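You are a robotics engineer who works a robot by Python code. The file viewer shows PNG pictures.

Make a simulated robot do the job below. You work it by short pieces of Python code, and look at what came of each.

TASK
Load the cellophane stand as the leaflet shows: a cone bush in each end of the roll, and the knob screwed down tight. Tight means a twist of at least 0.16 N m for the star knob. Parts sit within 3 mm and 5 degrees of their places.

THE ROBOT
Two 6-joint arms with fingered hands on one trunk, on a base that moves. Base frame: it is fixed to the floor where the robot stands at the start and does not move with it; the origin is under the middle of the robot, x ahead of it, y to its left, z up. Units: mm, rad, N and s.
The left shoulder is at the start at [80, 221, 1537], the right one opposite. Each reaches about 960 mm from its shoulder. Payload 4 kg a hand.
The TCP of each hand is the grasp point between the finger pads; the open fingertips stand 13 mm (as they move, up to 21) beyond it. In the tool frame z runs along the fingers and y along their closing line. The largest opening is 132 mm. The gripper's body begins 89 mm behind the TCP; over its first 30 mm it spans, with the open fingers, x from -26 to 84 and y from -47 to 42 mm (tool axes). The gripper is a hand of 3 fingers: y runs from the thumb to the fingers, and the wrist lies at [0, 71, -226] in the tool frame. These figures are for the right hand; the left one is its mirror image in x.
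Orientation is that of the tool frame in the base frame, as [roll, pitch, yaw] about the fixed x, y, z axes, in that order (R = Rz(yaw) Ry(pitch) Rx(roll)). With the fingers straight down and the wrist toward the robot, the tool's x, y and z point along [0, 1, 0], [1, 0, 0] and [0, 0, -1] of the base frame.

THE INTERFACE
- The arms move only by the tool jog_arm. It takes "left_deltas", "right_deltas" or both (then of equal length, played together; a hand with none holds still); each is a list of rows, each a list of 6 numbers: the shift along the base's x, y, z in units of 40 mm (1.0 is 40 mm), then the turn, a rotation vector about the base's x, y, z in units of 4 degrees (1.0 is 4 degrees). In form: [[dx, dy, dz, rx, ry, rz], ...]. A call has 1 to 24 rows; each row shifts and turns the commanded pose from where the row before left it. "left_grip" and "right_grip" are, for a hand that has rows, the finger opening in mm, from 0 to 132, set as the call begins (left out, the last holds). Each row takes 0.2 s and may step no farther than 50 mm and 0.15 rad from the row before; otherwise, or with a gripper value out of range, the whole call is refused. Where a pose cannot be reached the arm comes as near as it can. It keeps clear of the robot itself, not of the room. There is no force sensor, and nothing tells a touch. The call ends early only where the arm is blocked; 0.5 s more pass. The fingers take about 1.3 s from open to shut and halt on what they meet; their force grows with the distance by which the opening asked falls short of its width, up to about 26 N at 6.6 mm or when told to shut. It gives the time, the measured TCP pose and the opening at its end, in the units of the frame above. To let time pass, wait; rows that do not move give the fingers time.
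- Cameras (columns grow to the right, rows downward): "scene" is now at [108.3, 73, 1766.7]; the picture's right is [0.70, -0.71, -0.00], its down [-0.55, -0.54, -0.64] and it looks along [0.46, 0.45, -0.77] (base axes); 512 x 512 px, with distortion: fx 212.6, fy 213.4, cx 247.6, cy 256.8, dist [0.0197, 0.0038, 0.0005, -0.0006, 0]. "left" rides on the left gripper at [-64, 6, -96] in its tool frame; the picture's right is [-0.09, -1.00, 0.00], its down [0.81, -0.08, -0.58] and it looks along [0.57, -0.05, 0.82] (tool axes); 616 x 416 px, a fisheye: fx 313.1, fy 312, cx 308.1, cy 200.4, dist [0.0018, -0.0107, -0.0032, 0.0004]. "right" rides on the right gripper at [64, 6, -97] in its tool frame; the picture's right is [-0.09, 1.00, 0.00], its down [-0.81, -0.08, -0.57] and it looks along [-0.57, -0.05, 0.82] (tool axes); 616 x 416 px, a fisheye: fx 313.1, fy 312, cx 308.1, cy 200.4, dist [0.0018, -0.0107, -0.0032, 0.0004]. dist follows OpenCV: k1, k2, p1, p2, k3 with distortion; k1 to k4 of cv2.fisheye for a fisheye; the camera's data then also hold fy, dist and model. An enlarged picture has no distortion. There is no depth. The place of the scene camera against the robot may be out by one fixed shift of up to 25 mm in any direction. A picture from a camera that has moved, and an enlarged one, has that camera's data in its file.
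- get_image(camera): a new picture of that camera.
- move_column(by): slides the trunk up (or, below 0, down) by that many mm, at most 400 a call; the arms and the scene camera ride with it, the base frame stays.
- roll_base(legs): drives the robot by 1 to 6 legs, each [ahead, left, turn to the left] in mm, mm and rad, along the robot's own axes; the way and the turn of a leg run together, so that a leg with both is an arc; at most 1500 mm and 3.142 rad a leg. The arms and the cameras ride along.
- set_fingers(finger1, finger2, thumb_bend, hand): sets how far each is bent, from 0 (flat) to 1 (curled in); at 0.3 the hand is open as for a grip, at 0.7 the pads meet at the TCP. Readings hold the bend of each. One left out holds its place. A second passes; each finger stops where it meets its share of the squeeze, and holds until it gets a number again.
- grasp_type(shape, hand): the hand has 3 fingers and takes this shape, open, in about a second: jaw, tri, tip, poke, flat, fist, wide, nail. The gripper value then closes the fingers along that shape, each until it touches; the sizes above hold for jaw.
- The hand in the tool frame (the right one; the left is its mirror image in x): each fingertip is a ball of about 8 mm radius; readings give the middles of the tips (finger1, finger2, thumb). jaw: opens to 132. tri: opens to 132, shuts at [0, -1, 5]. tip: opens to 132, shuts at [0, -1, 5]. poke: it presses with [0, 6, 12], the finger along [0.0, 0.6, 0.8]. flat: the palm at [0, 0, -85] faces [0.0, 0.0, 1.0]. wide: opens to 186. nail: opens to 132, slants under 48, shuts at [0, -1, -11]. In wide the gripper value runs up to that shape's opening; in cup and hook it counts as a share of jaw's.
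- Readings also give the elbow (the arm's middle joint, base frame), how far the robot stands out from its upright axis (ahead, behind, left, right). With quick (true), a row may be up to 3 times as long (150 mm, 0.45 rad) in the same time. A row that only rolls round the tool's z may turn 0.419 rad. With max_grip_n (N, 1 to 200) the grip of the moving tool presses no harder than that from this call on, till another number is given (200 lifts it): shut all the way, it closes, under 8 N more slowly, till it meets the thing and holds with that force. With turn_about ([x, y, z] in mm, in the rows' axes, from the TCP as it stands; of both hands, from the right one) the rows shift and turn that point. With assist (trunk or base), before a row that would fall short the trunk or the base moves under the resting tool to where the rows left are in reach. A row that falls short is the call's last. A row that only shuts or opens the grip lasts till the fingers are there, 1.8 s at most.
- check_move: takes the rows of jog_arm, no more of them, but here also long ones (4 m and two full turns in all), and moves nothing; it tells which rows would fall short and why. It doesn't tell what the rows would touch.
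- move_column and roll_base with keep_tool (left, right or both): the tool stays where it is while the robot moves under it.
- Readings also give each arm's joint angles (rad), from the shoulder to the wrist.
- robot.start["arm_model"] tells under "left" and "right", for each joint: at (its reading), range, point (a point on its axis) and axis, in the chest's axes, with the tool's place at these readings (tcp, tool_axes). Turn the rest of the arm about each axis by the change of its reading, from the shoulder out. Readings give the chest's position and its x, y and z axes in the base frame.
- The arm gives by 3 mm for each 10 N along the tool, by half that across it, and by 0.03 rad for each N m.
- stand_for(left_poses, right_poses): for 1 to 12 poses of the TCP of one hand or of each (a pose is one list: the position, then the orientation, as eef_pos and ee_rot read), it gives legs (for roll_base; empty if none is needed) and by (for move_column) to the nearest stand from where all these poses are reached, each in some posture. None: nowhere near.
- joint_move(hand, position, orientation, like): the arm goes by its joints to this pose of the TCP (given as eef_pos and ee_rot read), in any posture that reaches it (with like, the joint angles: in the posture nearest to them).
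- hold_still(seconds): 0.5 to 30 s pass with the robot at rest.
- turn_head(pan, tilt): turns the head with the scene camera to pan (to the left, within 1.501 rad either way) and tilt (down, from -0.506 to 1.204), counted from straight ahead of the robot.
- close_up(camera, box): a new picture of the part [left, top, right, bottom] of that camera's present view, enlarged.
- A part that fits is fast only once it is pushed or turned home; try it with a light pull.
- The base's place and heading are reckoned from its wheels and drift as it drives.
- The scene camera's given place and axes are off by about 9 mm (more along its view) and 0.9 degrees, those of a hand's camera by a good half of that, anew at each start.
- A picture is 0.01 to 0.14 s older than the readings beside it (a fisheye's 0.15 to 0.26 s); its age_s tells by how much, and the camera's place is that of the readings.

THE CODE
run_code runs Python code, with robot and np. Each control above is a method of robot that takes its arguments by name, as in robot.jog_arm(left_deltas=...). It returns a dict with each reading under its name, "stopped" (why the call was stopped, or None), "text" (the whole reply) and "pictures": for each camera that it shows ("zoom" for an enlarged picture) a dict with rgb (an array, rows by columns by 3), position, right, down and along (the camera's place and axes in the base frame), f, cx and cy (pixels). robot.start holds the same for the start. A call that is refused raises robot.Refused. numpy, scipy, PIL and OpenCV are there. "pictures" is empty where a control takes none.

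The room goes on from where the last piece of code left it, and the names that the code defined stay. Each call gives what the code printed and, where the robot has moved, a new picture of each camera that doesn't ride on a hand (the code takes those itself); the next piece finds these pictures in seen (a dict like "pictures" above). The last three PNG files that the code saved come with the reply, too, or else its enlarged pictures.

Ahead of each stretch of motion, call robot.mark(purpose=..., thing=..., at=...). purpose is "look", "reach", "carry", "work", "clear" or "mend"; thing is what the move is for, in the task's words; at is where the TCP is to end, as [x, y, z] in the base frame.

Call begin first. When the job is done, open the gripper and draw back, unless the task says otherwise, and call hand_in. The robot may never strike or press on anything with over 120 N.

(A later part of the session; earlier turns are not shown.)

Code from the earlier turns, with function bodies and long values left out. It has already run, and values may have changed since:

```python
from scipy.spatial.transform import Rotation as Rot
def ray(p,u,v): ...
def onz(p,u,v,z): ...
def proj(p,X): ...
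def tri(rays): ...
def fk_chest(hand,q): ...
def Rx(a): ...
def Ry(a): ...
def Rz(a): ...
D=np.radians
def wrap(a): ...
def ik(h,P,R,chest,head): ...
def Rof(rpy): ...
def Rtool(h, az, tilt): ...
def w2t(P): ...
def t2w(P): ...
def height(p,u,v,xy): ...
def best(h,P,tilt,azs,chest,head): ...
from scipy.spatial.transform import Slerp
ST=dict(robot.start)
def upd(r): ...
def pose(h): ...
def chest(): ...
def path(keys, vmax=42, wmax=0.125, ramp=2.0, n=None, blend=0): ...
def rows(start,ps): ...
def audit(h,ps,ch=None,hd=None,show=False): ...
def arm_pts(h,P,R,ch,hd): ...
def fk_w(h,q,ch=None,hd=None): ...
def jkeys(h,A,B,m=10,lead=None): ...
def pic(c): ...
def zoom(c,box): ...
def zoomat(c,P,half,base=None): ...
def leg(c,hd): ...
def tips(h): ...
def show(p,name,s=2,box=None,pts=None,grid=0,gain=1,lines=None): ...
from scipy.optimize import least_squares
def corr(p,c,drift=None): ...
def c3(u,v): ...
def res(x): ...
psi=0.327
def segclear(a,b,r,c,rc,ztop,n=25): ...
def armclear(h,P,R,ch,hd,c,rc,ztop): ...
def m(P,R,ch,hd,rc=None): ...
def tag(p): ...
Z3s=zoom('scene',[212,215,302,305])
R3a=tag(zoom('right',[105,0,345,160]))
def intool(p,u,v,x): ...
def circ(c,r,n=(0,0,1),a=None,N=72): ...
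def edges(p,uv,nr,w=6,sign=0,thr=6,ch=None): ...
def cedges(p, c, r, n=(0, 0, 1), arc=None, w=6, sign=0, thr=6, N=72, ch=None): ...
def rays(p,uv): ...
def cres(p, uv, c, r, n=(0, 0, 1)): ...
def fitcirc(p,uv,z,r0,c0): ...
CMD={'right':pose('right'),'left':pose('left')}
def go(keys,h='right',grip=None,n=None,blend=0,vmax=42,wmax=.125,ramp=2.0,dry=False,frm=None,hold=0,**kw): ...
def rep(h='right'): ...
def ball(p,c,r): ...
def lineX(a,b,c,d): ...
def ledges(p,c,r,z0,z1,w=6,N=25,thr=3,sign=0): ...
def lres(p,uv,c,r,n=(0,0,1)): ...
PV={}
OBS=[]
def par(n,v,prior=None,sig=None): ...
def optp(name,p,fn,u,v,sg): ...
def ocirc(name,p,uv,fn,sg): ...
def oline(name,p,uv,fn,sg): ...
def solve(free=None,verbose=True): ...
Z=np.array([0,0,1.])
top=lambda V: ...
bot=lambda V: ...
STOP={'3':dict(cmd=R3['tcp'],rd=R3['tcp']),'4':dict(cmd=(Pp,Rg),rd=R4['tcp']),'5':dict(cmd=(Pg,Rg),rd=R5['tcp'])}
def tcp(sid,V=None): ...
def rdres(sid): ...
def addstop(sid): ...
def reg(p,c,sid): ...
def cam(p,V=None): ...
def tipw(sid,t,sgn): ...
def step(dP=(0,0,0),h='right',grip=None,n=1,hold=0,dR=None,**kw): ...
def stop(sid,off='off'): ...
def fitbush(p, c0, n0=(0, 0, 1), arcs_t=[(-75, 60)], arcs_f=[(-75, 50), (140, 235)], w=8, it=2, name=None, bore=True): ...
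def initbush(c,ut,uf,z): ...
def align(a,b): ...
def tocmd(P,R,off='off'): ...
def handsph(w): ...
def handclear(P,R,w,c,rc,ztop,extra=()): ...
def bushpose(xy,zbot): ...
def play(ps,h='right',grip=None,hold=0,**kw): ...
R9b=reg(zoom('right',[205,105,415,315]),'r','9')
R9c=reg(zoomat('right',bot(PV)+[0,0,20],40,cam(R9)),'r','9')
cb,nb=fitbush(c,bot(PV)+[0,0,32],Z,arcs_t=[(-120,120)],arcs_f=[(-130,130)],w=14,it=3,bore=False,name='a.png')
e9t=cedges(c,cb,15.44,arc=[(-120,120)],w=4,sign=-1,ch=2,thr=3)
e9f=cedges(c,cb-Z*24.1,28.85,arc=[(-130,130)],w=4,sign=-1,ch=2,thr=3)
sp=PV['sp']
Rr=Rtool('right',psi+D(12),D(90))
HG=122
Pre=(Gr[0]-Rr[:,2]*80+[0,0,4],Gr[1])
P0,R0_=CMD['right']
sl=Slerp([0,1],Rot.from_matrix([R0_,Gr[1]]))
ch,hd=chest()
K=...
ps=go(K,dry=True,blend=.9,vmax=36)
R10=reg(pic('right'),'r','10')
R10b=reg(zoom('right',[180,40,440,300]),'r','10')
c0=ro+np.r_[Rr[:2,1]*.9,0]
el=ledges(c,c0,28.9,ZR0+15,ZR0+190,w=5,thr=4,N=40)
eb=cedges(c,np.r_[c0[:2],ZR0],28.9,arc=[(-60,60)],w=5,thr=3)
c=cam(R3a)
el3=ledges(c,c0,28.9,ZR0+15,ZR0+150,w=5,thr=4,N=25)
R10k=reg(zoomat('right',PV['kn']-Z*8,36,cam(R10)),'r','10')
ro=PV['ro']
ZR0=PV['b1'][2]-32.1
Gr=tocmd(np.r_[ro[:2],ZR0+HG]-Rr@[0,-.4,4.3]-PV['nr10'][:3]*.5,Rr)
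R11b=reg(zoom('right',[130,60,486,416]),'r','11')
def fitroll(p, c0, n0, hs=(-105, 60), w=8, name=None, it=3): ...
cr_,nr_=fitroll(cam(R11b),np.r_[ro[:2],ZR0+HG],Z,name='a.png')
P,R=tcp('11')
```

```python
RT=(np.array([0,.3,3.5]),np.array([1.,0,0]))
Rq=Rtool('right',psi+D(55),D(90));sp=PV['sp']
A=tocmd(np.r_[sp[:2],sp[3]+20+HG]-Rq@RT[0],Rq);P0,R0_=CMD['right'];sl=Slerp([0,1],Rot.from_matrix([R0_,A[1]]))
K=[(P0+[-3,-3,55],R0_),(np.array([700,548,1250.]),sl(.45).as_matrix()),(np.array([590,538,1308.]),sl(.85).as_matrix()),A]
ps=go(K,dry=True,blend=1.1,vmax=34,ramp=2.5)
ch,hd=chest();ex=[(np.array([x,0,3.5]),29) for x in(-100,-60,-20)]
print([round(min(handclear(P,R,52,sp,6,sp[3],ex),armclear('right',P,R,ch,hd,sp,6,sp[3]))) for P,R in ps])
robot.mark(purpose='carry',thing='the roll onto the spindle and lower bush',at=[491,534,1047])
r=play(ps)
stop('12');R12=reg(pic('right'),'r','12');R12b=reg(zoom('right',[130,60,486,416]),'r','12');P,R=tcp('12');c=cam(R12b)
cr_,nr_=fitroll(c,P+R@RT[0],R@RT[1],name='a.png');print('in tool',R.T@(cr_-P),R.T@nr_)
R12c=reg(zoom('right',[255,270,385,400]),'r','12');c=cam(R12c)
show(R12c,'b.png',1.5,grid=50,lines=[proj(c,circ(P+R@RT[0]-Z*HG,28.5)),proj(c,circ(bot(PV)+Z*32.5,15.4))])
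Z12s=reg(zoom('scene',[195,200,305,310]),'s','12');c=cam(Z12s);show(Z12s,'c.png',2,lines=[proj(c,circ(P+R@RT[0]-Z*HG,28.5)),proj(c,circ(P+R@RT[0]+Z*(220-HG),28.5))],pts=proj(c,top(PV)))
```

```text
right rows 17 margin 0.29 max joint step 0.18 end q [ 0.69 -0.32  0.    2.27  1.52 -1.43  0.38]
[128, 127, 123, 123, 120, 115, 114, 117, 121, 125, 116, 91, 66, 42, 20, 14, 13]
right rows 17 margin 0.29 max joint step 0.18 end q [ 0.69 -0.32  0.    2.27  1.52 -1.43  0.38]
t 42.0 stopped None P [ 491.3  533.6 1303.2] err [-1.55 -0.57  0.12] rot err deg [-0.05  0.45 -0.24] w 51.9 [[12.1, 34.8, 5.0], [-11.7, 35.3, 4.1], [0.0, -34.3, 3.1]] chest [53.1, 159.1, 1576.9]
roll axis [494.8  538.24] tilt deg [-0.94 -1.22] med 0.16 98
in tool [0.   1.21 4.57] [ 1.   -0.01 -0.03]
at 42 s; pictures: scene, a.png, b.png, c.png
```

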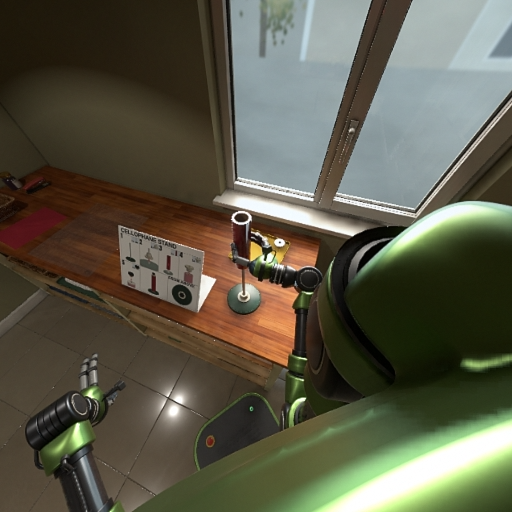

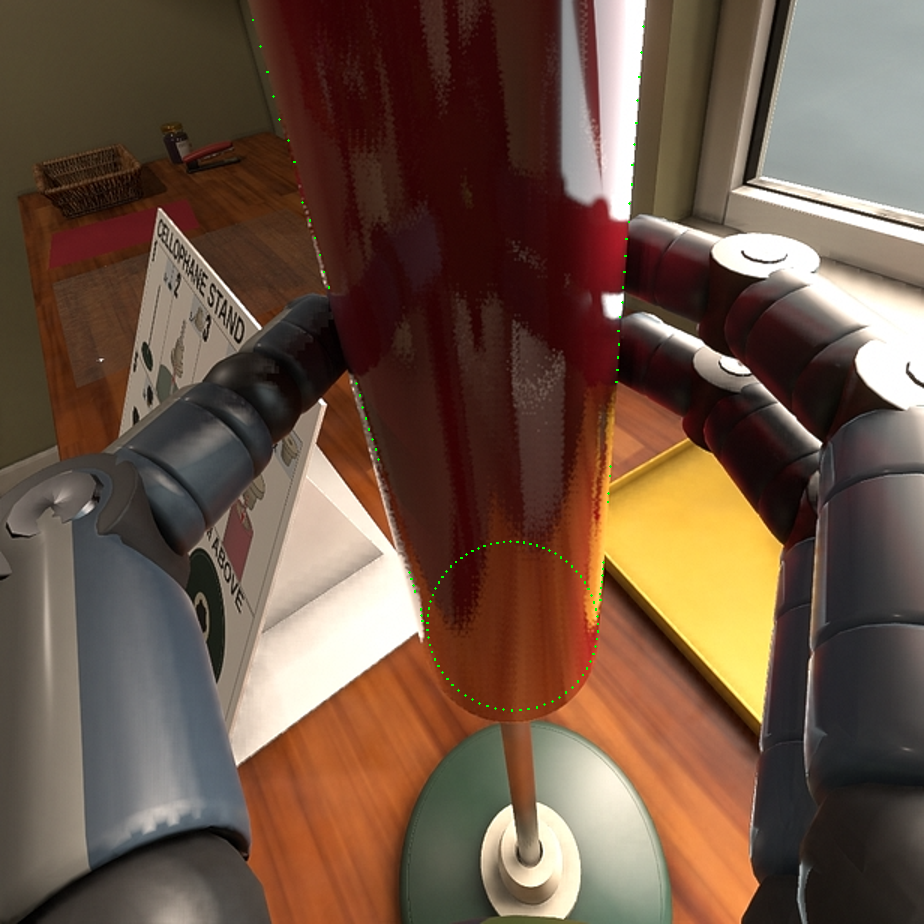

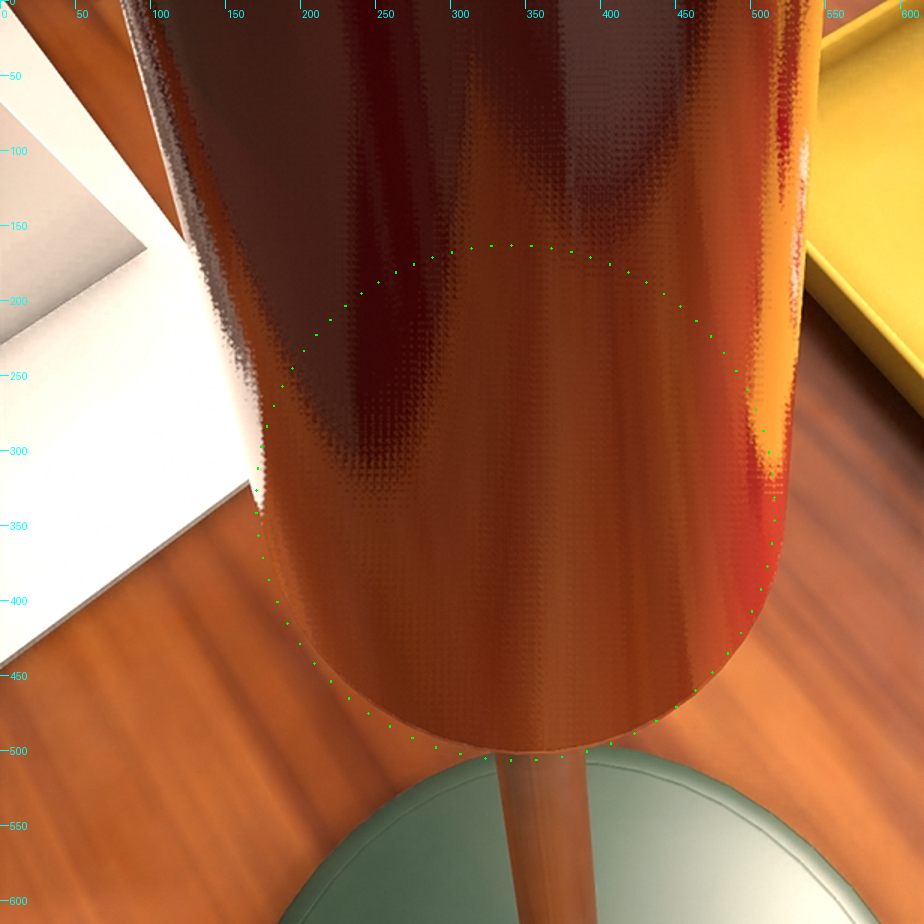

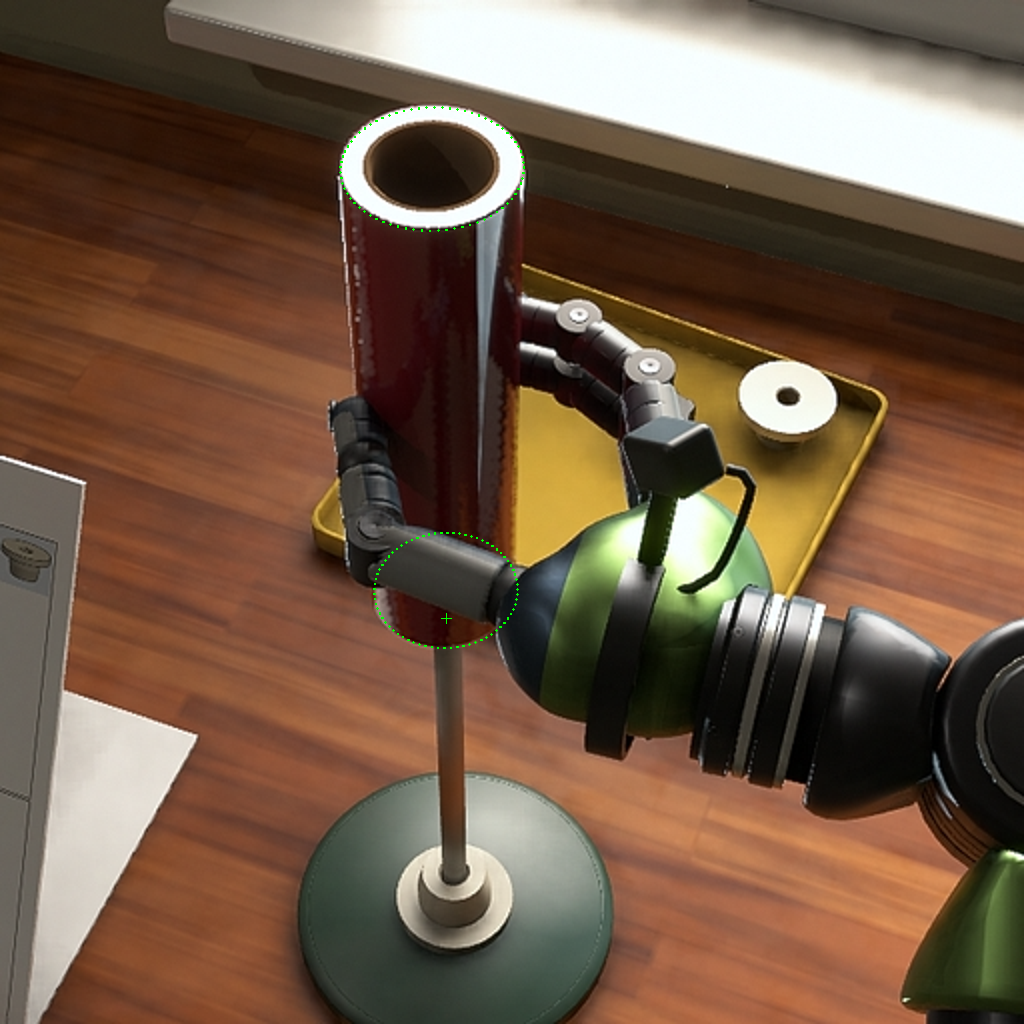

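```python
c=cam(R12c);cb0=P+R@RT[0]-Z*HG
eb=cedges(c,cb0+R[:,1]*1.2+R[:,2]*.6,28.5,arc=[(-75,75)],w=6,thr=1.5)
s=least_squares(lambda x:cres(c,eb,np.r_[x,cb0[2]],28.5),cb0[:2],loss='cauchy',f_scale=.15);print('lower end',s.x,'spindle',PV['sp'][:2])
c=cam(R12b);es=ledges(c,bot(PV),5.95,965,1100,w=4,thr=2);print('spindle edge res',np.median(lres(c,es[:len(es)//2],bot(PV),5.95)),np.median(lres(c,es[len(es)//2:],bot(PV),5.95)))
dxy=np.clip(PV['sp'][:2]-s.x,-2,2)*.8
zseat=PV['sp'][2]+PV['bs'][2]-PV['bd'][2];print('seat',zseat,dxy)
P0,R0_=CMD['right'];dz=zseat-cb0[2]
M=(P0+[*dxy,dz+36],R0_);E=(P0+[*dxy,dz-1.0],R0_)
zs=[6,18,38,64,92,120,148,174,196,212];zs=np.array(zs)/212*(-(dz+36))
ps=[(P0+[*(dxy*min(1,(i+1)/2)),-z],R0_) for i,z in enumerate(zs)]+[(M[0]-Z*d,R0_) for d in(10,18,25,30,34,36,37)]
r=play(ps)
stop('13');R13=reg(pic('right'),'r','13');R13c=reg(zoom('right',[255,280,385,410]),'r','13');c=cam(R13c);P,R=tcp('13')
show(R13c,'a.png',1.5,grid=50,lines=[proj(c,circ(np.r_[PV['sp'][:2],zseat],28.5)),proj(c,circ(bot(PV),28.85))])
Z13s=reg(zoom('scene',[202,245,287,330]),'s','13');c=cam(Z13s);show(Z13s,'b.png',2,lines=[proj(c,circ(np.r_[PV['sp'][:2],zseat],28.5)),proj(c,circ(np.r_[PV['sp'][:2],zseat+220],28.5))],pts=proj(c,top(PV)))
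```

```text
lower end [494.95 537.76] spindle [493.63 537.47]
spindle edge res -0.5278392457127357 0.5010887761579701
seat 925.4946666325026 [-1.06 -0.23]
right rows 17 margin 0.31 max joint step 0.09 end q [ 0.69 -0.25  0.    1.45  1.63 -1.43 -0.38]
t 45.9 stopped None P [ 491.4  533.7 1046.1] err [-0.39 -0.24 -0.4 ] rot err deg [-0.05  0.45 -0.13] w 51.8 [[12.0, 33.7, 5.2], [-12.2, 33.6, 6.2], [0.1, -33.8, 4.1]] chest [53.2, 159.1, 1576.9]
at 46 s; pictures: scene, a.png, b.png
```

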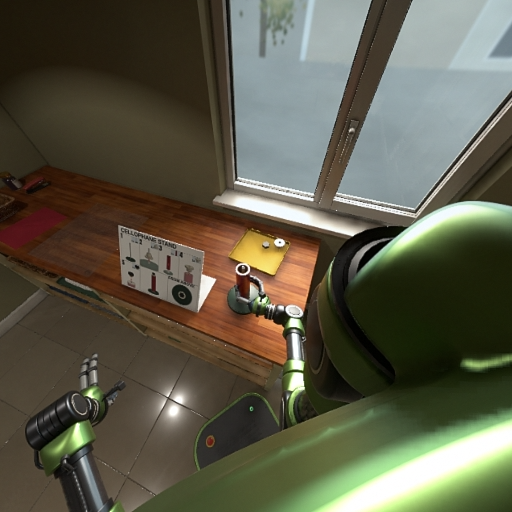

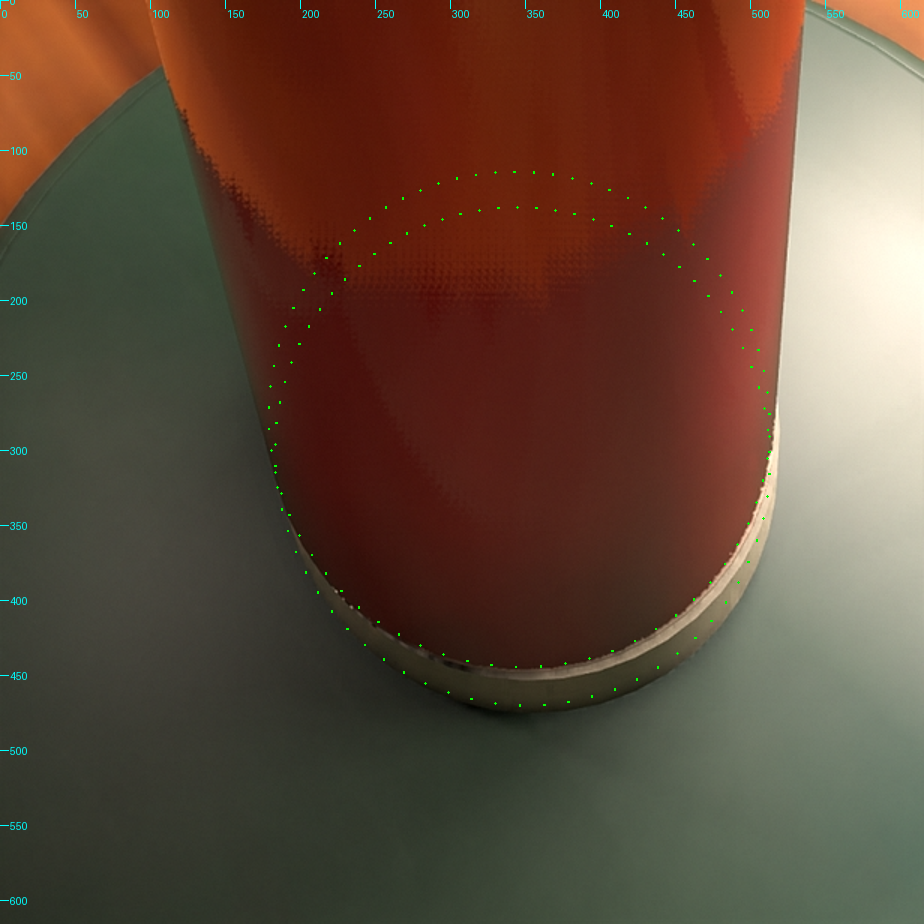

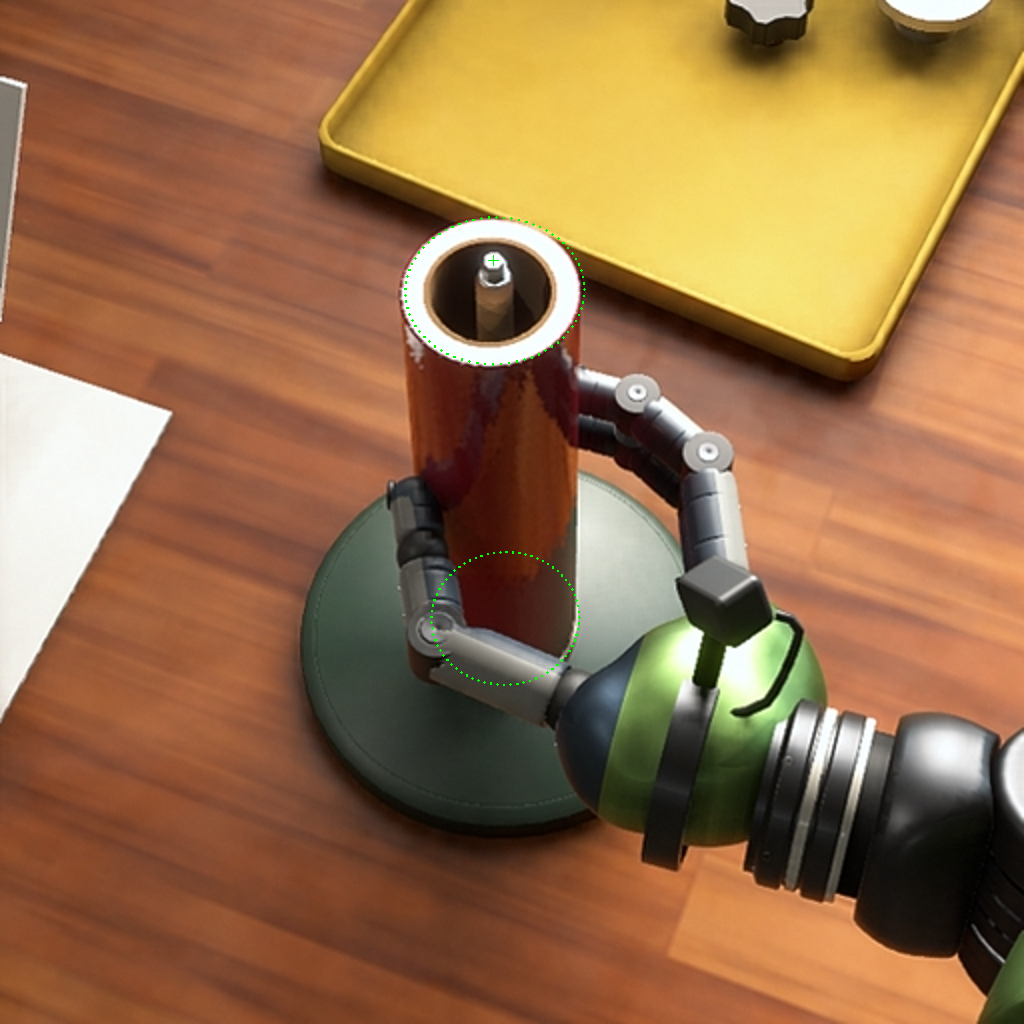

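```python
c=cam(Z12s);print(onz(c,394,198,PV['b1'][2]),PV['b2']);optp('b2s',Z12s,lambda V:np.r_[V['b2'],V['b1'][2]],394,198.2,.6)
solve(free=['b2','kn'],verbose=False);b2=np.r_[PV['b2'],PV['b1'][2]];kn=PV['kn'];sp=PV['sp'];print(b2,kn)
c=cam(Z3s);print('tray corners',[w2t(onz(c,*uv,920)) for uv in[(96,230),(349,339),(444,160),(210,75)]],w2t(b2),w2t(kn),w2t(bot(PV)))
ch,hd=chest();ZS=sp[3];st=bot(PV).copy()
for cz in(1440,1420,1400,1380):
    c_=np.r_[ch[:2],cz];T=lambda f,t:Rtool('right',psi+D(f),D(t))
    print(cz,'b2',[m(b2-Z*.5,T(f,0),c_,hd,30) for f in(-55,-50,-45,-40,-35)],'pre',[m(b2+Z*60,T(f,0),c_,hd,30) for f in(-55,-45,-35)],'kn',[m(kn-Z*4,T(f,0),c_,hd,30) for f in(-55,-50,-45,-40,-35)])
print('top',[m([*sp[:2],sp[3]+48],T(f,0),ch,hd) for f in(-40,-30,-20,-10,0,10,20)])
```

```text
[866.51 598.36 936.85] [866.92 599.01]
[866.6  598.55 936.85] [811.62 651.65 933.13]
tray corners [array([404.84, 439.7 , 920.  ]), array([374.63, 180.12, 920.  ]), array([612.34, 155.77, 920.  ]), array([639.23, 415.5 , 920.  ])] [579.6  209.49 936.85] [544.59 277.43 933.13] [206.77 271.44 917.22]
1440 b2 ['0.28/99', '0.23/104', '0.16/111', 'x', 'x'] pre ['0.25/99', '0.47/108', '0.43/118'] kn ['0.16/47', '0.29/52', '0.33/56', '0.29/61', '0.22/67']
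1420 b2 ['0.29/94', '0.37/98', '0.33/102', '0.28/108', '0.19/114'] pre ['0.23/95', '0.45/103', '0.50/112'] kn ['0.14/46', '0.26/49', '0.39/53', '0.41/57', '0.37/61']
1400 b2 ['0.27/92', '0.39/95', '0.43/99', '0.39/103', '0.34/107'] pre ['0.22/93', '0.43/100', '0.56/108'] kn ['0.12/46', '0.24/49', '0.36/53', '0.47/56', '0.47/60']
1380 b2 ['0.25/91', '0.36/95', '0.47/98', '0.48/101', '0.43/104'] pre ['0.21/92', '0.41/99', '0.60/105'] kn ['0.11/46', '0.22/49', '0.33/53', '0.44/56', '0.54/60']
top ['-0.03', '0.11', '0.25', '0.21', '0.15', '0.08', '0.00']
at 46 s; pictures: none, as the robot has not moved
```

```python
Rb=Rtool('right',psi+D(-45),0);DZ=177
Gb=tocmd(b2-Z*5-Rb@[0,-.5,4.6],Rb)
Hi=(Gb[0]+[-6,-4,62+DZ],Gb[1])
P0,R0_=CMD['right'];Bk=(P0-R0_[:,2]*58+R0_[:,1]*8+Z*6,R0_)
Bk2=(P0-R0_[:,2]*72+R0_[:,1]*75+Z*20,Rz(D(-12))@R0_)
ks=jkeys('right',Bk2,Hi,m=8)
ps=path([CMD['right'],Bk]+ks,vmax=44,wmax=.135,blend=.6,ramp=1.8)
audit('right',ps);ch,hd=chest()
for P,R in ps: print(w2t(P),'hand %.0f arm %.0f'%(handclear(P,R,84,sp,29,sp[3]),armclear('right',P,R,ch,hd,sp,29,sp[3])),ik('right',P,R,ch,hd)[0][1])
```

```text
right rows 23 margin 0.41 max joint step 0.17 end q [ 0.67  0.87  0.    0.9   0.36 -1.17  2.59]
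[ 196.9   255.02 1048.03] hand 13 arm 165 [ 0.74 -0.28  0.    1.48  1.61 -1.47 -0.38]
[ 185.5   223.87 1052.02] hand 23 arm 198 [ 0.86 -0.32  0.    1.52  1.57 -1.59 -0.37]
[ 200.58  191.73 1059.22] hand 21 arm 223 [ 0.97 -0.35  0.    1.57  1.57 -1.59 -0.36]
[ 226.81  170.67 1059.98] hand 24 arm 231 [ 1.01 -0.35  0.    1.58  1.58 -1.53 -0.32]
[ 248.34  169.94 1043.64] hand 25 arm 225 [ 1.01 -0.29  0.    1.56  1.51 -1.52 -0.17]
[ 269.08  172.52 1024.59] hand 29 arm 216 [ 0.99 -0.23  0.    1.53  1.45 -1.51 -0.02]
[ 289.98  172.68 1008.58] hand 41 arm 209 [ 0.97 -0.17  0.    1.5   1.39 -1.49  0.13]
[311.02 171.01 994.88] hand 54 arm 204 [ 0.95 -0.11  0.    1.46  1.33 -1.47  0.28]
[331.99 168.77 983.42] hand 67 arm 200 [ 0.93 -0.04  0.    1.42  1.27 -1.45  0.43]
[352.82 165.27 976.77] hand 83 arm 197 [ 0.91  0.02  0.    1.39  1.2  -1.42  0.58]
[373.58 161.59 971.9 ] hand 102 arm 197 [ 0.89  0.09  0.    1.35  1.14 -1.41  0.74]
[394.04 158.06 972.67] hand 124 arm 194 [ 0.87  0.15  0.    1.32  1.07 -1.38  0.9 ]
[414.33 154.66 976.15] hand 148 arm 187 [ 0.85  0.22  0.    1.28  1.01 -1.36  1.06]
[434.11 152.64 984.36] hand 164 arm 177 [ 0.83  0.29  0.    1.24  0.94 -1.34  1.22]
[453.46 151.79 996.6 ] hand 181 arm 167 [ 0.81  0.36  0.    1.2   0.87 -1.32  1.39]
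[ 472.23  152.74 1012.07] hand 198 arm 159 [ 0.79  0.43  0.    1.16  0.8  -1.3   1.55]
[ 490.2   156.17 1031.92] hand 215 arm 154 [ 0.77  0.5   0.    1.12  0.73 -1.28  1.72]
[ 507.67  161.25 1053.86] hand 233 arm 153 [ 0.75  0.57  0.    1.08  0.66 -1.26  1.88]
[ 524.13  169.59 1079.65] hand 252 arm 156 [ 0.73  0.64  0.    1.04  0.59 -1.23  2.05]
[ 540.12  179.2  1106.95] hand 274 arm 163 [ 0.71  0.72  0.    0.99  0.52 -1.21  2.22]
[ 555.    191.35 1137.31] hand 286 arm 173 [ 0.69  0.78  0.    0.96  0.45 -1.19  2.39]
[ 567.42  202.37 1164.02] hand 293 arm 184 [ 0.67  0.84  0.    0.93  0.39 -1.17  2.53]
[ 572.74  207.1  1175.46] hand 296 arm 190 [ 0.67  0.87  0.    0.9   0.36 -1.17  2.59]
at 46 s; pictures: none, as the robot has not moved
```

```python
Bk=(P0-R0_[:,2]*60+R0_[:,1]*6+Z*8,R0_)
Bk2=(P0-R0_[:,2]*70+R0_[:,1]*80+Z*30,Slerp([0,1],Rot.from_matrix([R0_,Hi[1]]))(.1).as_matrix())
ps=path([CMD['right'],Bk,Bk2,Hi],vmax=42,wmax=.135,blend=.6,ramp=1.8)
ps=[CMD['right']]+ps
hc=[round(handclear(P,R,84,sp,29,sp[3])) for P,R in ps];ac=[round(armclear('right',P,R,ch,hd,sp,29,sp[3])) for P,R in ps];print(hc,ac)
audit('right',ps)
if min(hc[2:])>=15 and min(ac)>50 and len(ps)<=24:
    robot.mark(purpose='reach',thing='second cone bush (letting go of the roll)',at=Gb[0].round().tolist())
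    r=play(ps,grip=84,max_grip_n=200)
    stop('14');R14=reg(pic('right'),'r','14');c=cam(R14)
    show(R14,'a.png',1.5,pts=proj(c,[b2,kn]))
    Z14s=reg(zoom('scene',[202,245,287,330]),'s','14');c=cam(Z14s);show(Z14s,'b.png',2,lines=[proj(c,circ(np.r_[PV['sp'][:2],zseat],28.5)),proj(c,circ(np.r_[PV['sp'][:2],zseat+220],28.5))],pts=proj(c,top(PV)))
```

```text
[11, 13, 25, 24, 25, 27, 33, 41, 47, 61, 81, 91, 107, 129, 156, 185, 216, 248, 269, 288, 296] [150, 164, 197, 220, 233, 228, 213, 198, 182, 168, 158, 153, 154, 162, 160, 147, 139, 142, 156, 178, 190]
right rows 21 margin 0.37 max joint step 0.24 end q [ 0.67  0.87  0.    0.9   0.36 -1.17  2.59]
right rows 21 margin 0.37 max joint step 0.24 end q [ 0.67  0.87  0.    0.9   0.36 -1.17  2.59]
t 52.5 stopped None P [ 858.8  591.9 1174.7] err [-2.07 -2.19 -0.76] rot err deg [ 0.17  0.36 -0.31] w 83.3 [[12.3, 50.3, 4.9], [-11.7, 49.9, 6.0], [0.3, -51.3, 4.1]] chest [54.0, 158.6, 1577.2]
at 52 s; pictures: scene, a.png, b.png
```

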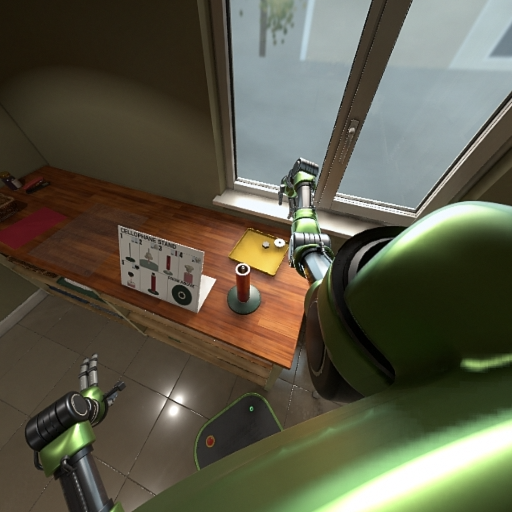

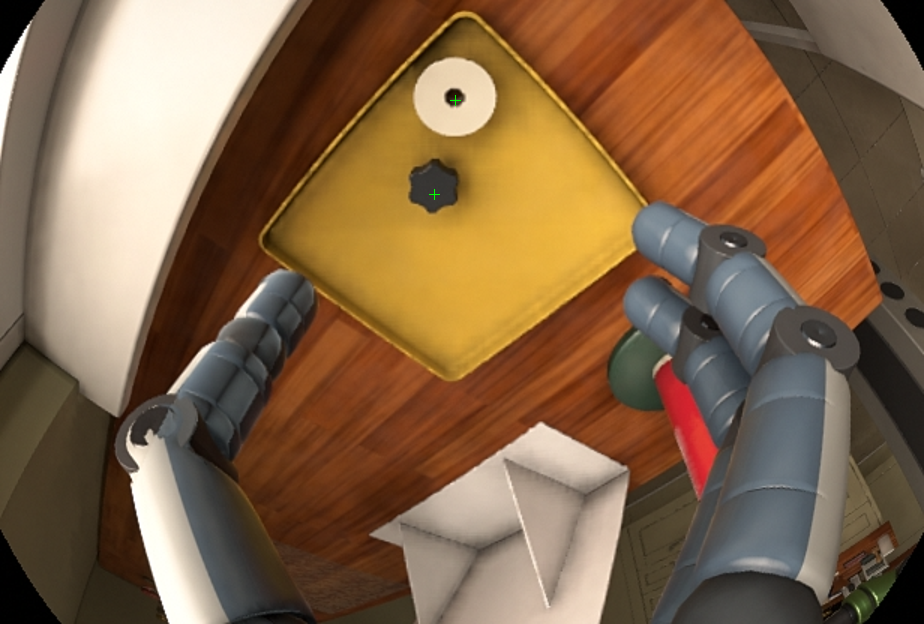

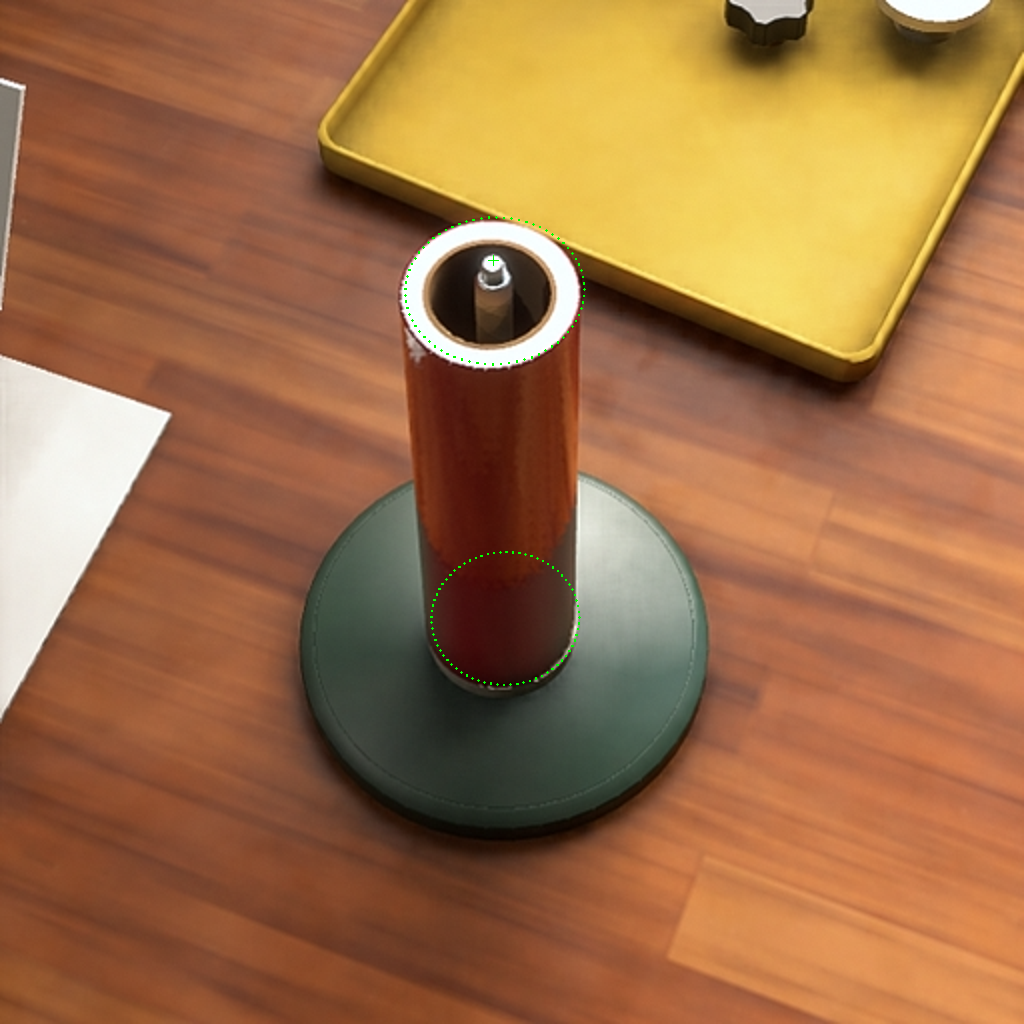

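```python
S14=reg(pic('scene'),'s','14')
X,e=tri([ray(cam(R14),121/1.5,415/1.5),ray(cam(S14),213.3,201.5)]);print('sill corner',w2t(X),e)
print([w2t(onz(cam(R14),u/1.5,v/1.5,X[2])) for u,v in[(295,2),(200,130),(150,270)]])
R14b=reg(zoom('right',[250,30,350,150]),'r','14');c=cam(R14b)
eb2=cedges(c,b2,28.85,arc=[(0,360)],w=14,sign=-1,ch=2,thr=3);print(fitcirc(c,eb2,b2[2],28.85,b2))
show(R14b,'a.png',1.6,grid=50,lines=[eb2]);show(R10k,'b.png',1.4,grid=50)
```

```text
sill corner [ 690.78  668.95 1004.82] [0.7156125109426091, 0.7156125109425749]
[array([ 696.08,  205.76, 1004.82]), array([ 707.87,  306.34, 1004.82]), array([ 702.49,  435.37, 1004.82])]
(array([868.21, 597.47, 936.85]), np.float64(29.026267869128386), np.float64(0.12456892868756751))
at 52 s; pictures: a.png, b.png
```

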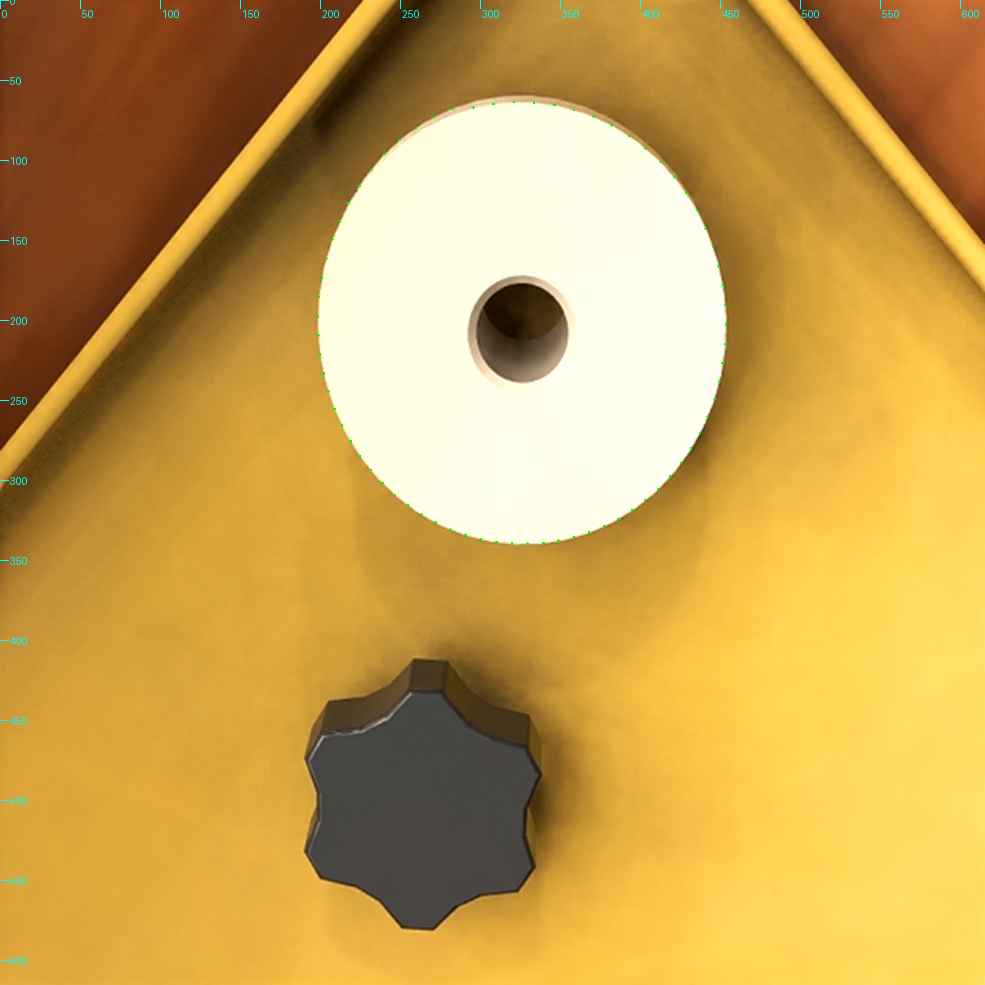

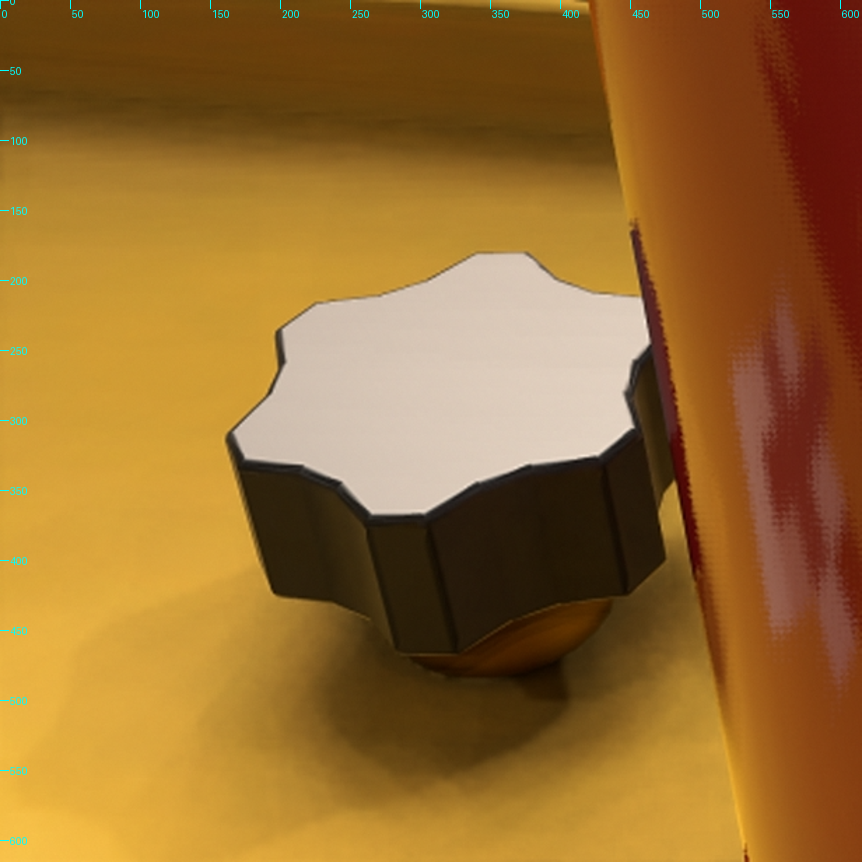

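```python
ocirc('b2_14',R14b,eb2,lambda V:(np.r_[V['b2'],V['b1'][2]],V['bd'][1]),.25)
optp('kn14',R14b,lambda V:V['kn'],263,506,1.5);optp('kn10',R10k,lambda V:V['kn'],*lineX((357,180),(286,368),(212,225),(441,317)),2)
solve(verbose=False);b2=np.r_[PV['b2'],PV['b1'][2]];kn=PV['kn'];print(b2,kn,PV['sp'],PV['off'][:3],np.degrees(PV['off'][3:]),PV['nr14'][:3],np.degrees(PV['nr14'][3:]),PV['cr'][:3],np.degrees(PV['cr'][3:]))
print([(n,round(float(np.sqrt(np.mean(o(PV)**2))),1)) for n,o in OBS if np.sqrt(np.mean(o(PV)**2))>1])
def column(by,newoff,old):
    c0=np.array(ST['chest position']);l0=ST['trunk travel left (down, up)'][1]
    r=upd(robot.move_column(by=by));dz=l0-ST['trunk travel left (down, up)'][1]
    print('column',by,'travel',dz,'chest',np.array(ST['chest position'])-c0,r['stopped'])
    for h in CMD: CMD[h]=(CMD[h][0]+Z*by,CMD[h][1])
    par(newoff,PV[old].copy());OBS.append(('lk'+newoff,lambda V:(V[newoff]-V[old])/[.6,.6,1.,.001,.001,.001]));rep()
column(-DZ,'off2','off')
stop('15','off2');R15=reg(pic('right'),'r','15');c=cam(R15)
R15b=reg(zoomat('right',b2,80,c),'r','15');R15k=reg(zoomat('right',kn,50,c),'r','15');c=cam(R15b)
eb=cedges(c,b2,28.85,arc=[(0,360)],w=14,sign=-1,ch=2,thr=3);print(fitcirc(c,eb,b2[2],28.85,b2))
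show(R15,'a.png',1.5,pts=proj(cam(R15),[b2,kn]));show(R15b,'b.png',1.4,lines=[eb]);show(R15k,'c.png',1.4,grid=50,pts=proj(cam(R15k),[kn]))
```

```text
[867.31 598.65 936.23] [814.18 652.33 930.06] [ 493.48  537.7   916.17 1160.59] [-0.71 -0.08 -0.22] [-0.12  0.06 -0.1 ] [-0.21  0.2  -0.74] [ 0.19  0.04 -0.06] [-3.78 -1.13 -2.47] [-0.23  0.4  -0.09]
[('f1s5', 1.2), ('sb8', 1.8), ('rl10', 1.1), ('rl3', 1.2), ('rd11', 1.2), ('rd14', 1.4), ('kn14', 1.0)]
column -177 travel -177.0 chest [  -0.1    0.2 -176.3] None
t 55.3 stopped None P [861.1 593.  998.9] err [ 0.23 -1.09  0.44] rot err deg [ 0.28  0.31 -0.31] w 83.3 [[12.3, 50.3, 4.9], [-11.7, 49.9, 6.0], [0.3, -51.3, 4.1]] chest [53.9, 158.8, 1400.9]
(array([868.06, 598.04, 936.23]), np.float64(28.762095366930865), np.float64(0.20564352140310135))
at 55 s; pictures: scene, a.png, b.png, c.png
```

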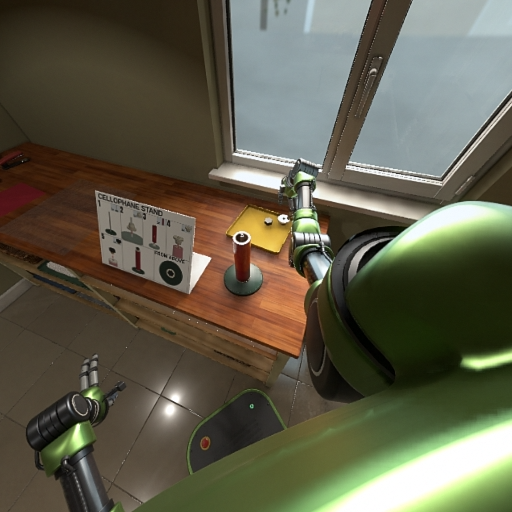

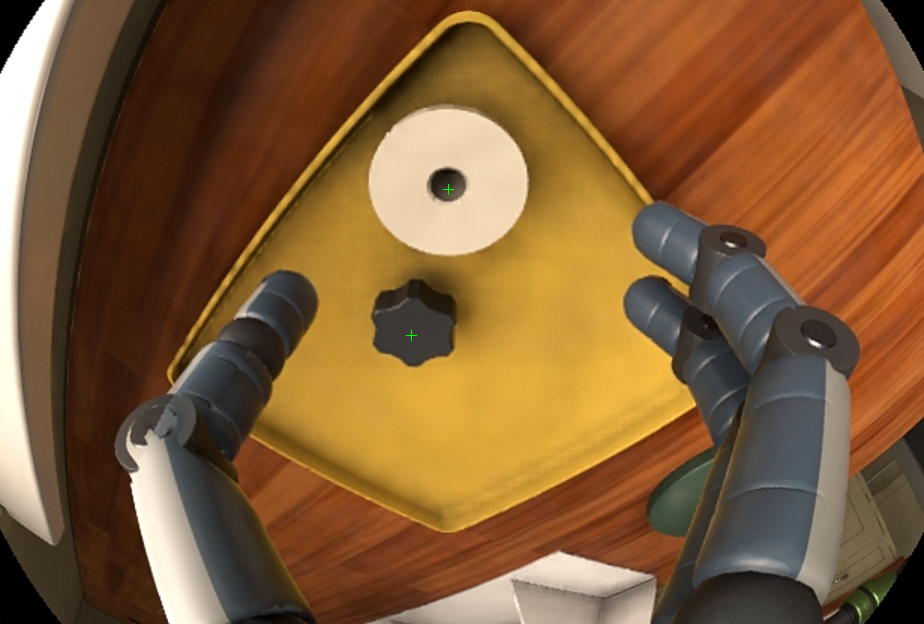

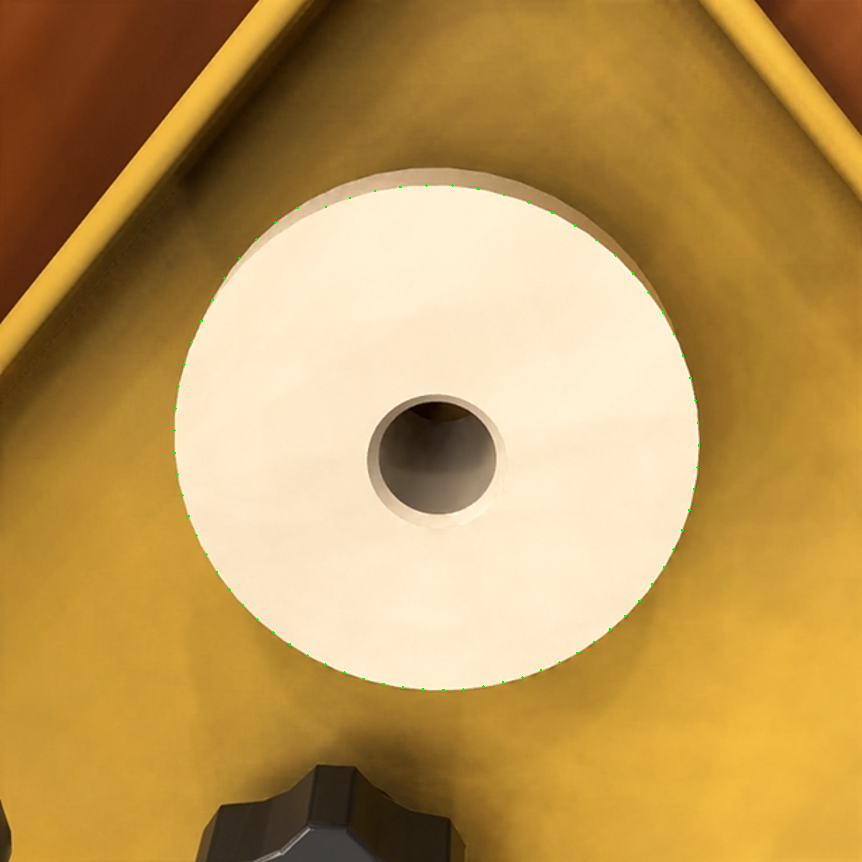

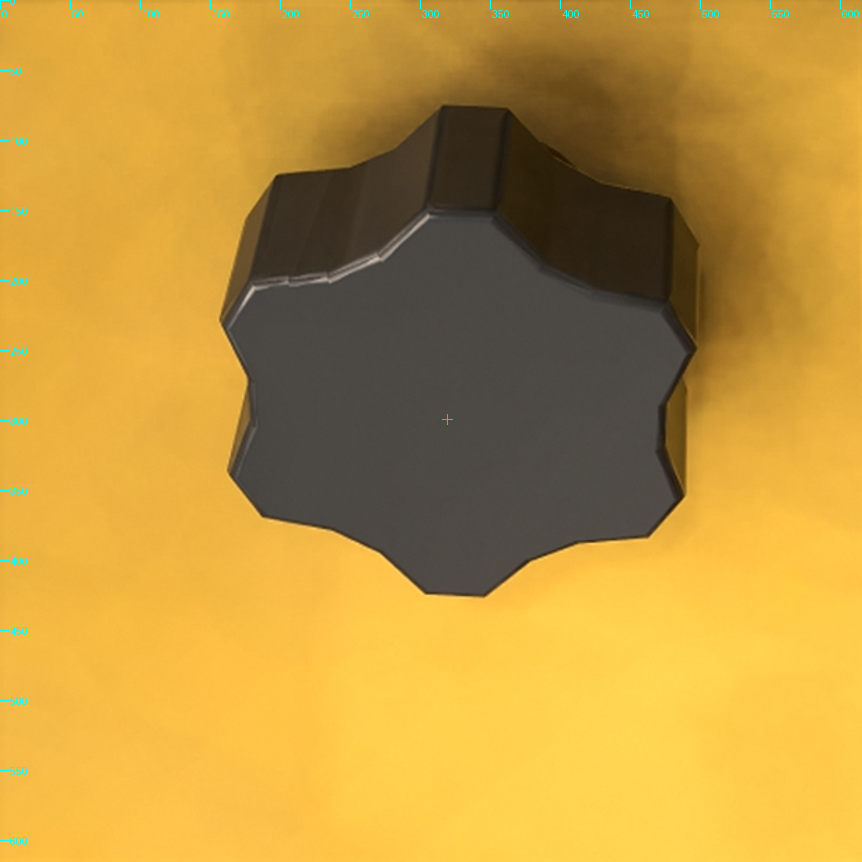

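```python
c=cam(R15b);cc,_,_=fitcirc(c,eb,b2[2],28.85,b2);eb=cedges(c,cc,28.8,arc=[(0,360)],w=5,sign=-1,ch=2,thr=3)
ocirc('b2_15',R15b,eb,lambda V:(np.r_[V['b2'],V['b1'][2]],V['bd'][1]),.12)
k15=np.mean([lineX((328,150),(325,425),(170,216),(475,367)),lineX((328,150),(325,425),(486,232),(175,352))],0);optp('kn15',R15k,lambda V:V['kn'],*k15,2)
solve(verbose=False);b2=np.r_[PV['b2'],PV['b1'][2]];kn=PV['kn'];print(b2,kn,PV['sp'],PV['off2'][:3],PV['nr15'][:3],PV['cr'][:3],np.degrees(PV['cr'][3:]),PV['bd'])
P,R=tcp('15');Pc,Rc=CMD['right']
dR=Rb@R.T;tgt=b2-Z*5-Rb@[0,.4,4.6]
Gb=(Pc+(tgt-P),dR@Rc);print(Gb[0],np.degrees(Rot.from_matrix(dR).as_rotvec()))
r=go([(Gb[0]+Z*25,Gb[1]),Gb],vmax=20,ramp=1.6,grip=74,blend=.5)
stop('16','off2');R16b=reg(zoom('right',[180,85,440,345]),'r','16');c=cam(R16b);P,R=tcp('16');T=P+STOP['16']['tips']@R.T
eb=cedges(c,b2,28.85,arc=[(0,360)],w=6,sign=-1,ch=2,thr=3)
s=least_squares(lambda x:cres(c,eb,x,PV['bd'][1]),b2,loss='cauchy',f_scale=.1);print('flange top centre in tool',R.T@(s.x-P))
show(R16b,'a.png',1.6,lines=[proj(c,circ(b2,28.85))]+[ball(c,t,8) for t in T])
```

```text
[867.5  598.52 936.06] [813.92 651.96 930.25] [ 493.52  537.51  916.   1160.62] [-0.7  -0.11  0.5 ] [-0.03  0.03  0.1 ] [-3.73 -1.05 -2.39] [-0.25  0.4  -0.12] [15.47 28.95 24.11]
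[868.4  598.96 935.05] [-0.24 -0.16  0.15]
right rows 5 margin 0.41 max joint step 0.08 end q [ 0.66  0.92  0.    0.62  0.4  -0.95  2.49]
t 57.0 stopped None P [867.5 599.8 934.6] err [-0.9   0.84 -0.45] rot err deg [-0.08  0.2   0.05] w 73.2 [[12.0, 45.1, 4.7], [-12.4, 45.2, 6.0], [0.4, -45.9, 3.9]] chest [54.0, 159.1, 1400.8]
flange top centre in tool [ 1.14  0.95 -0.99]
at 57 s; pictures: scene, a.png
```

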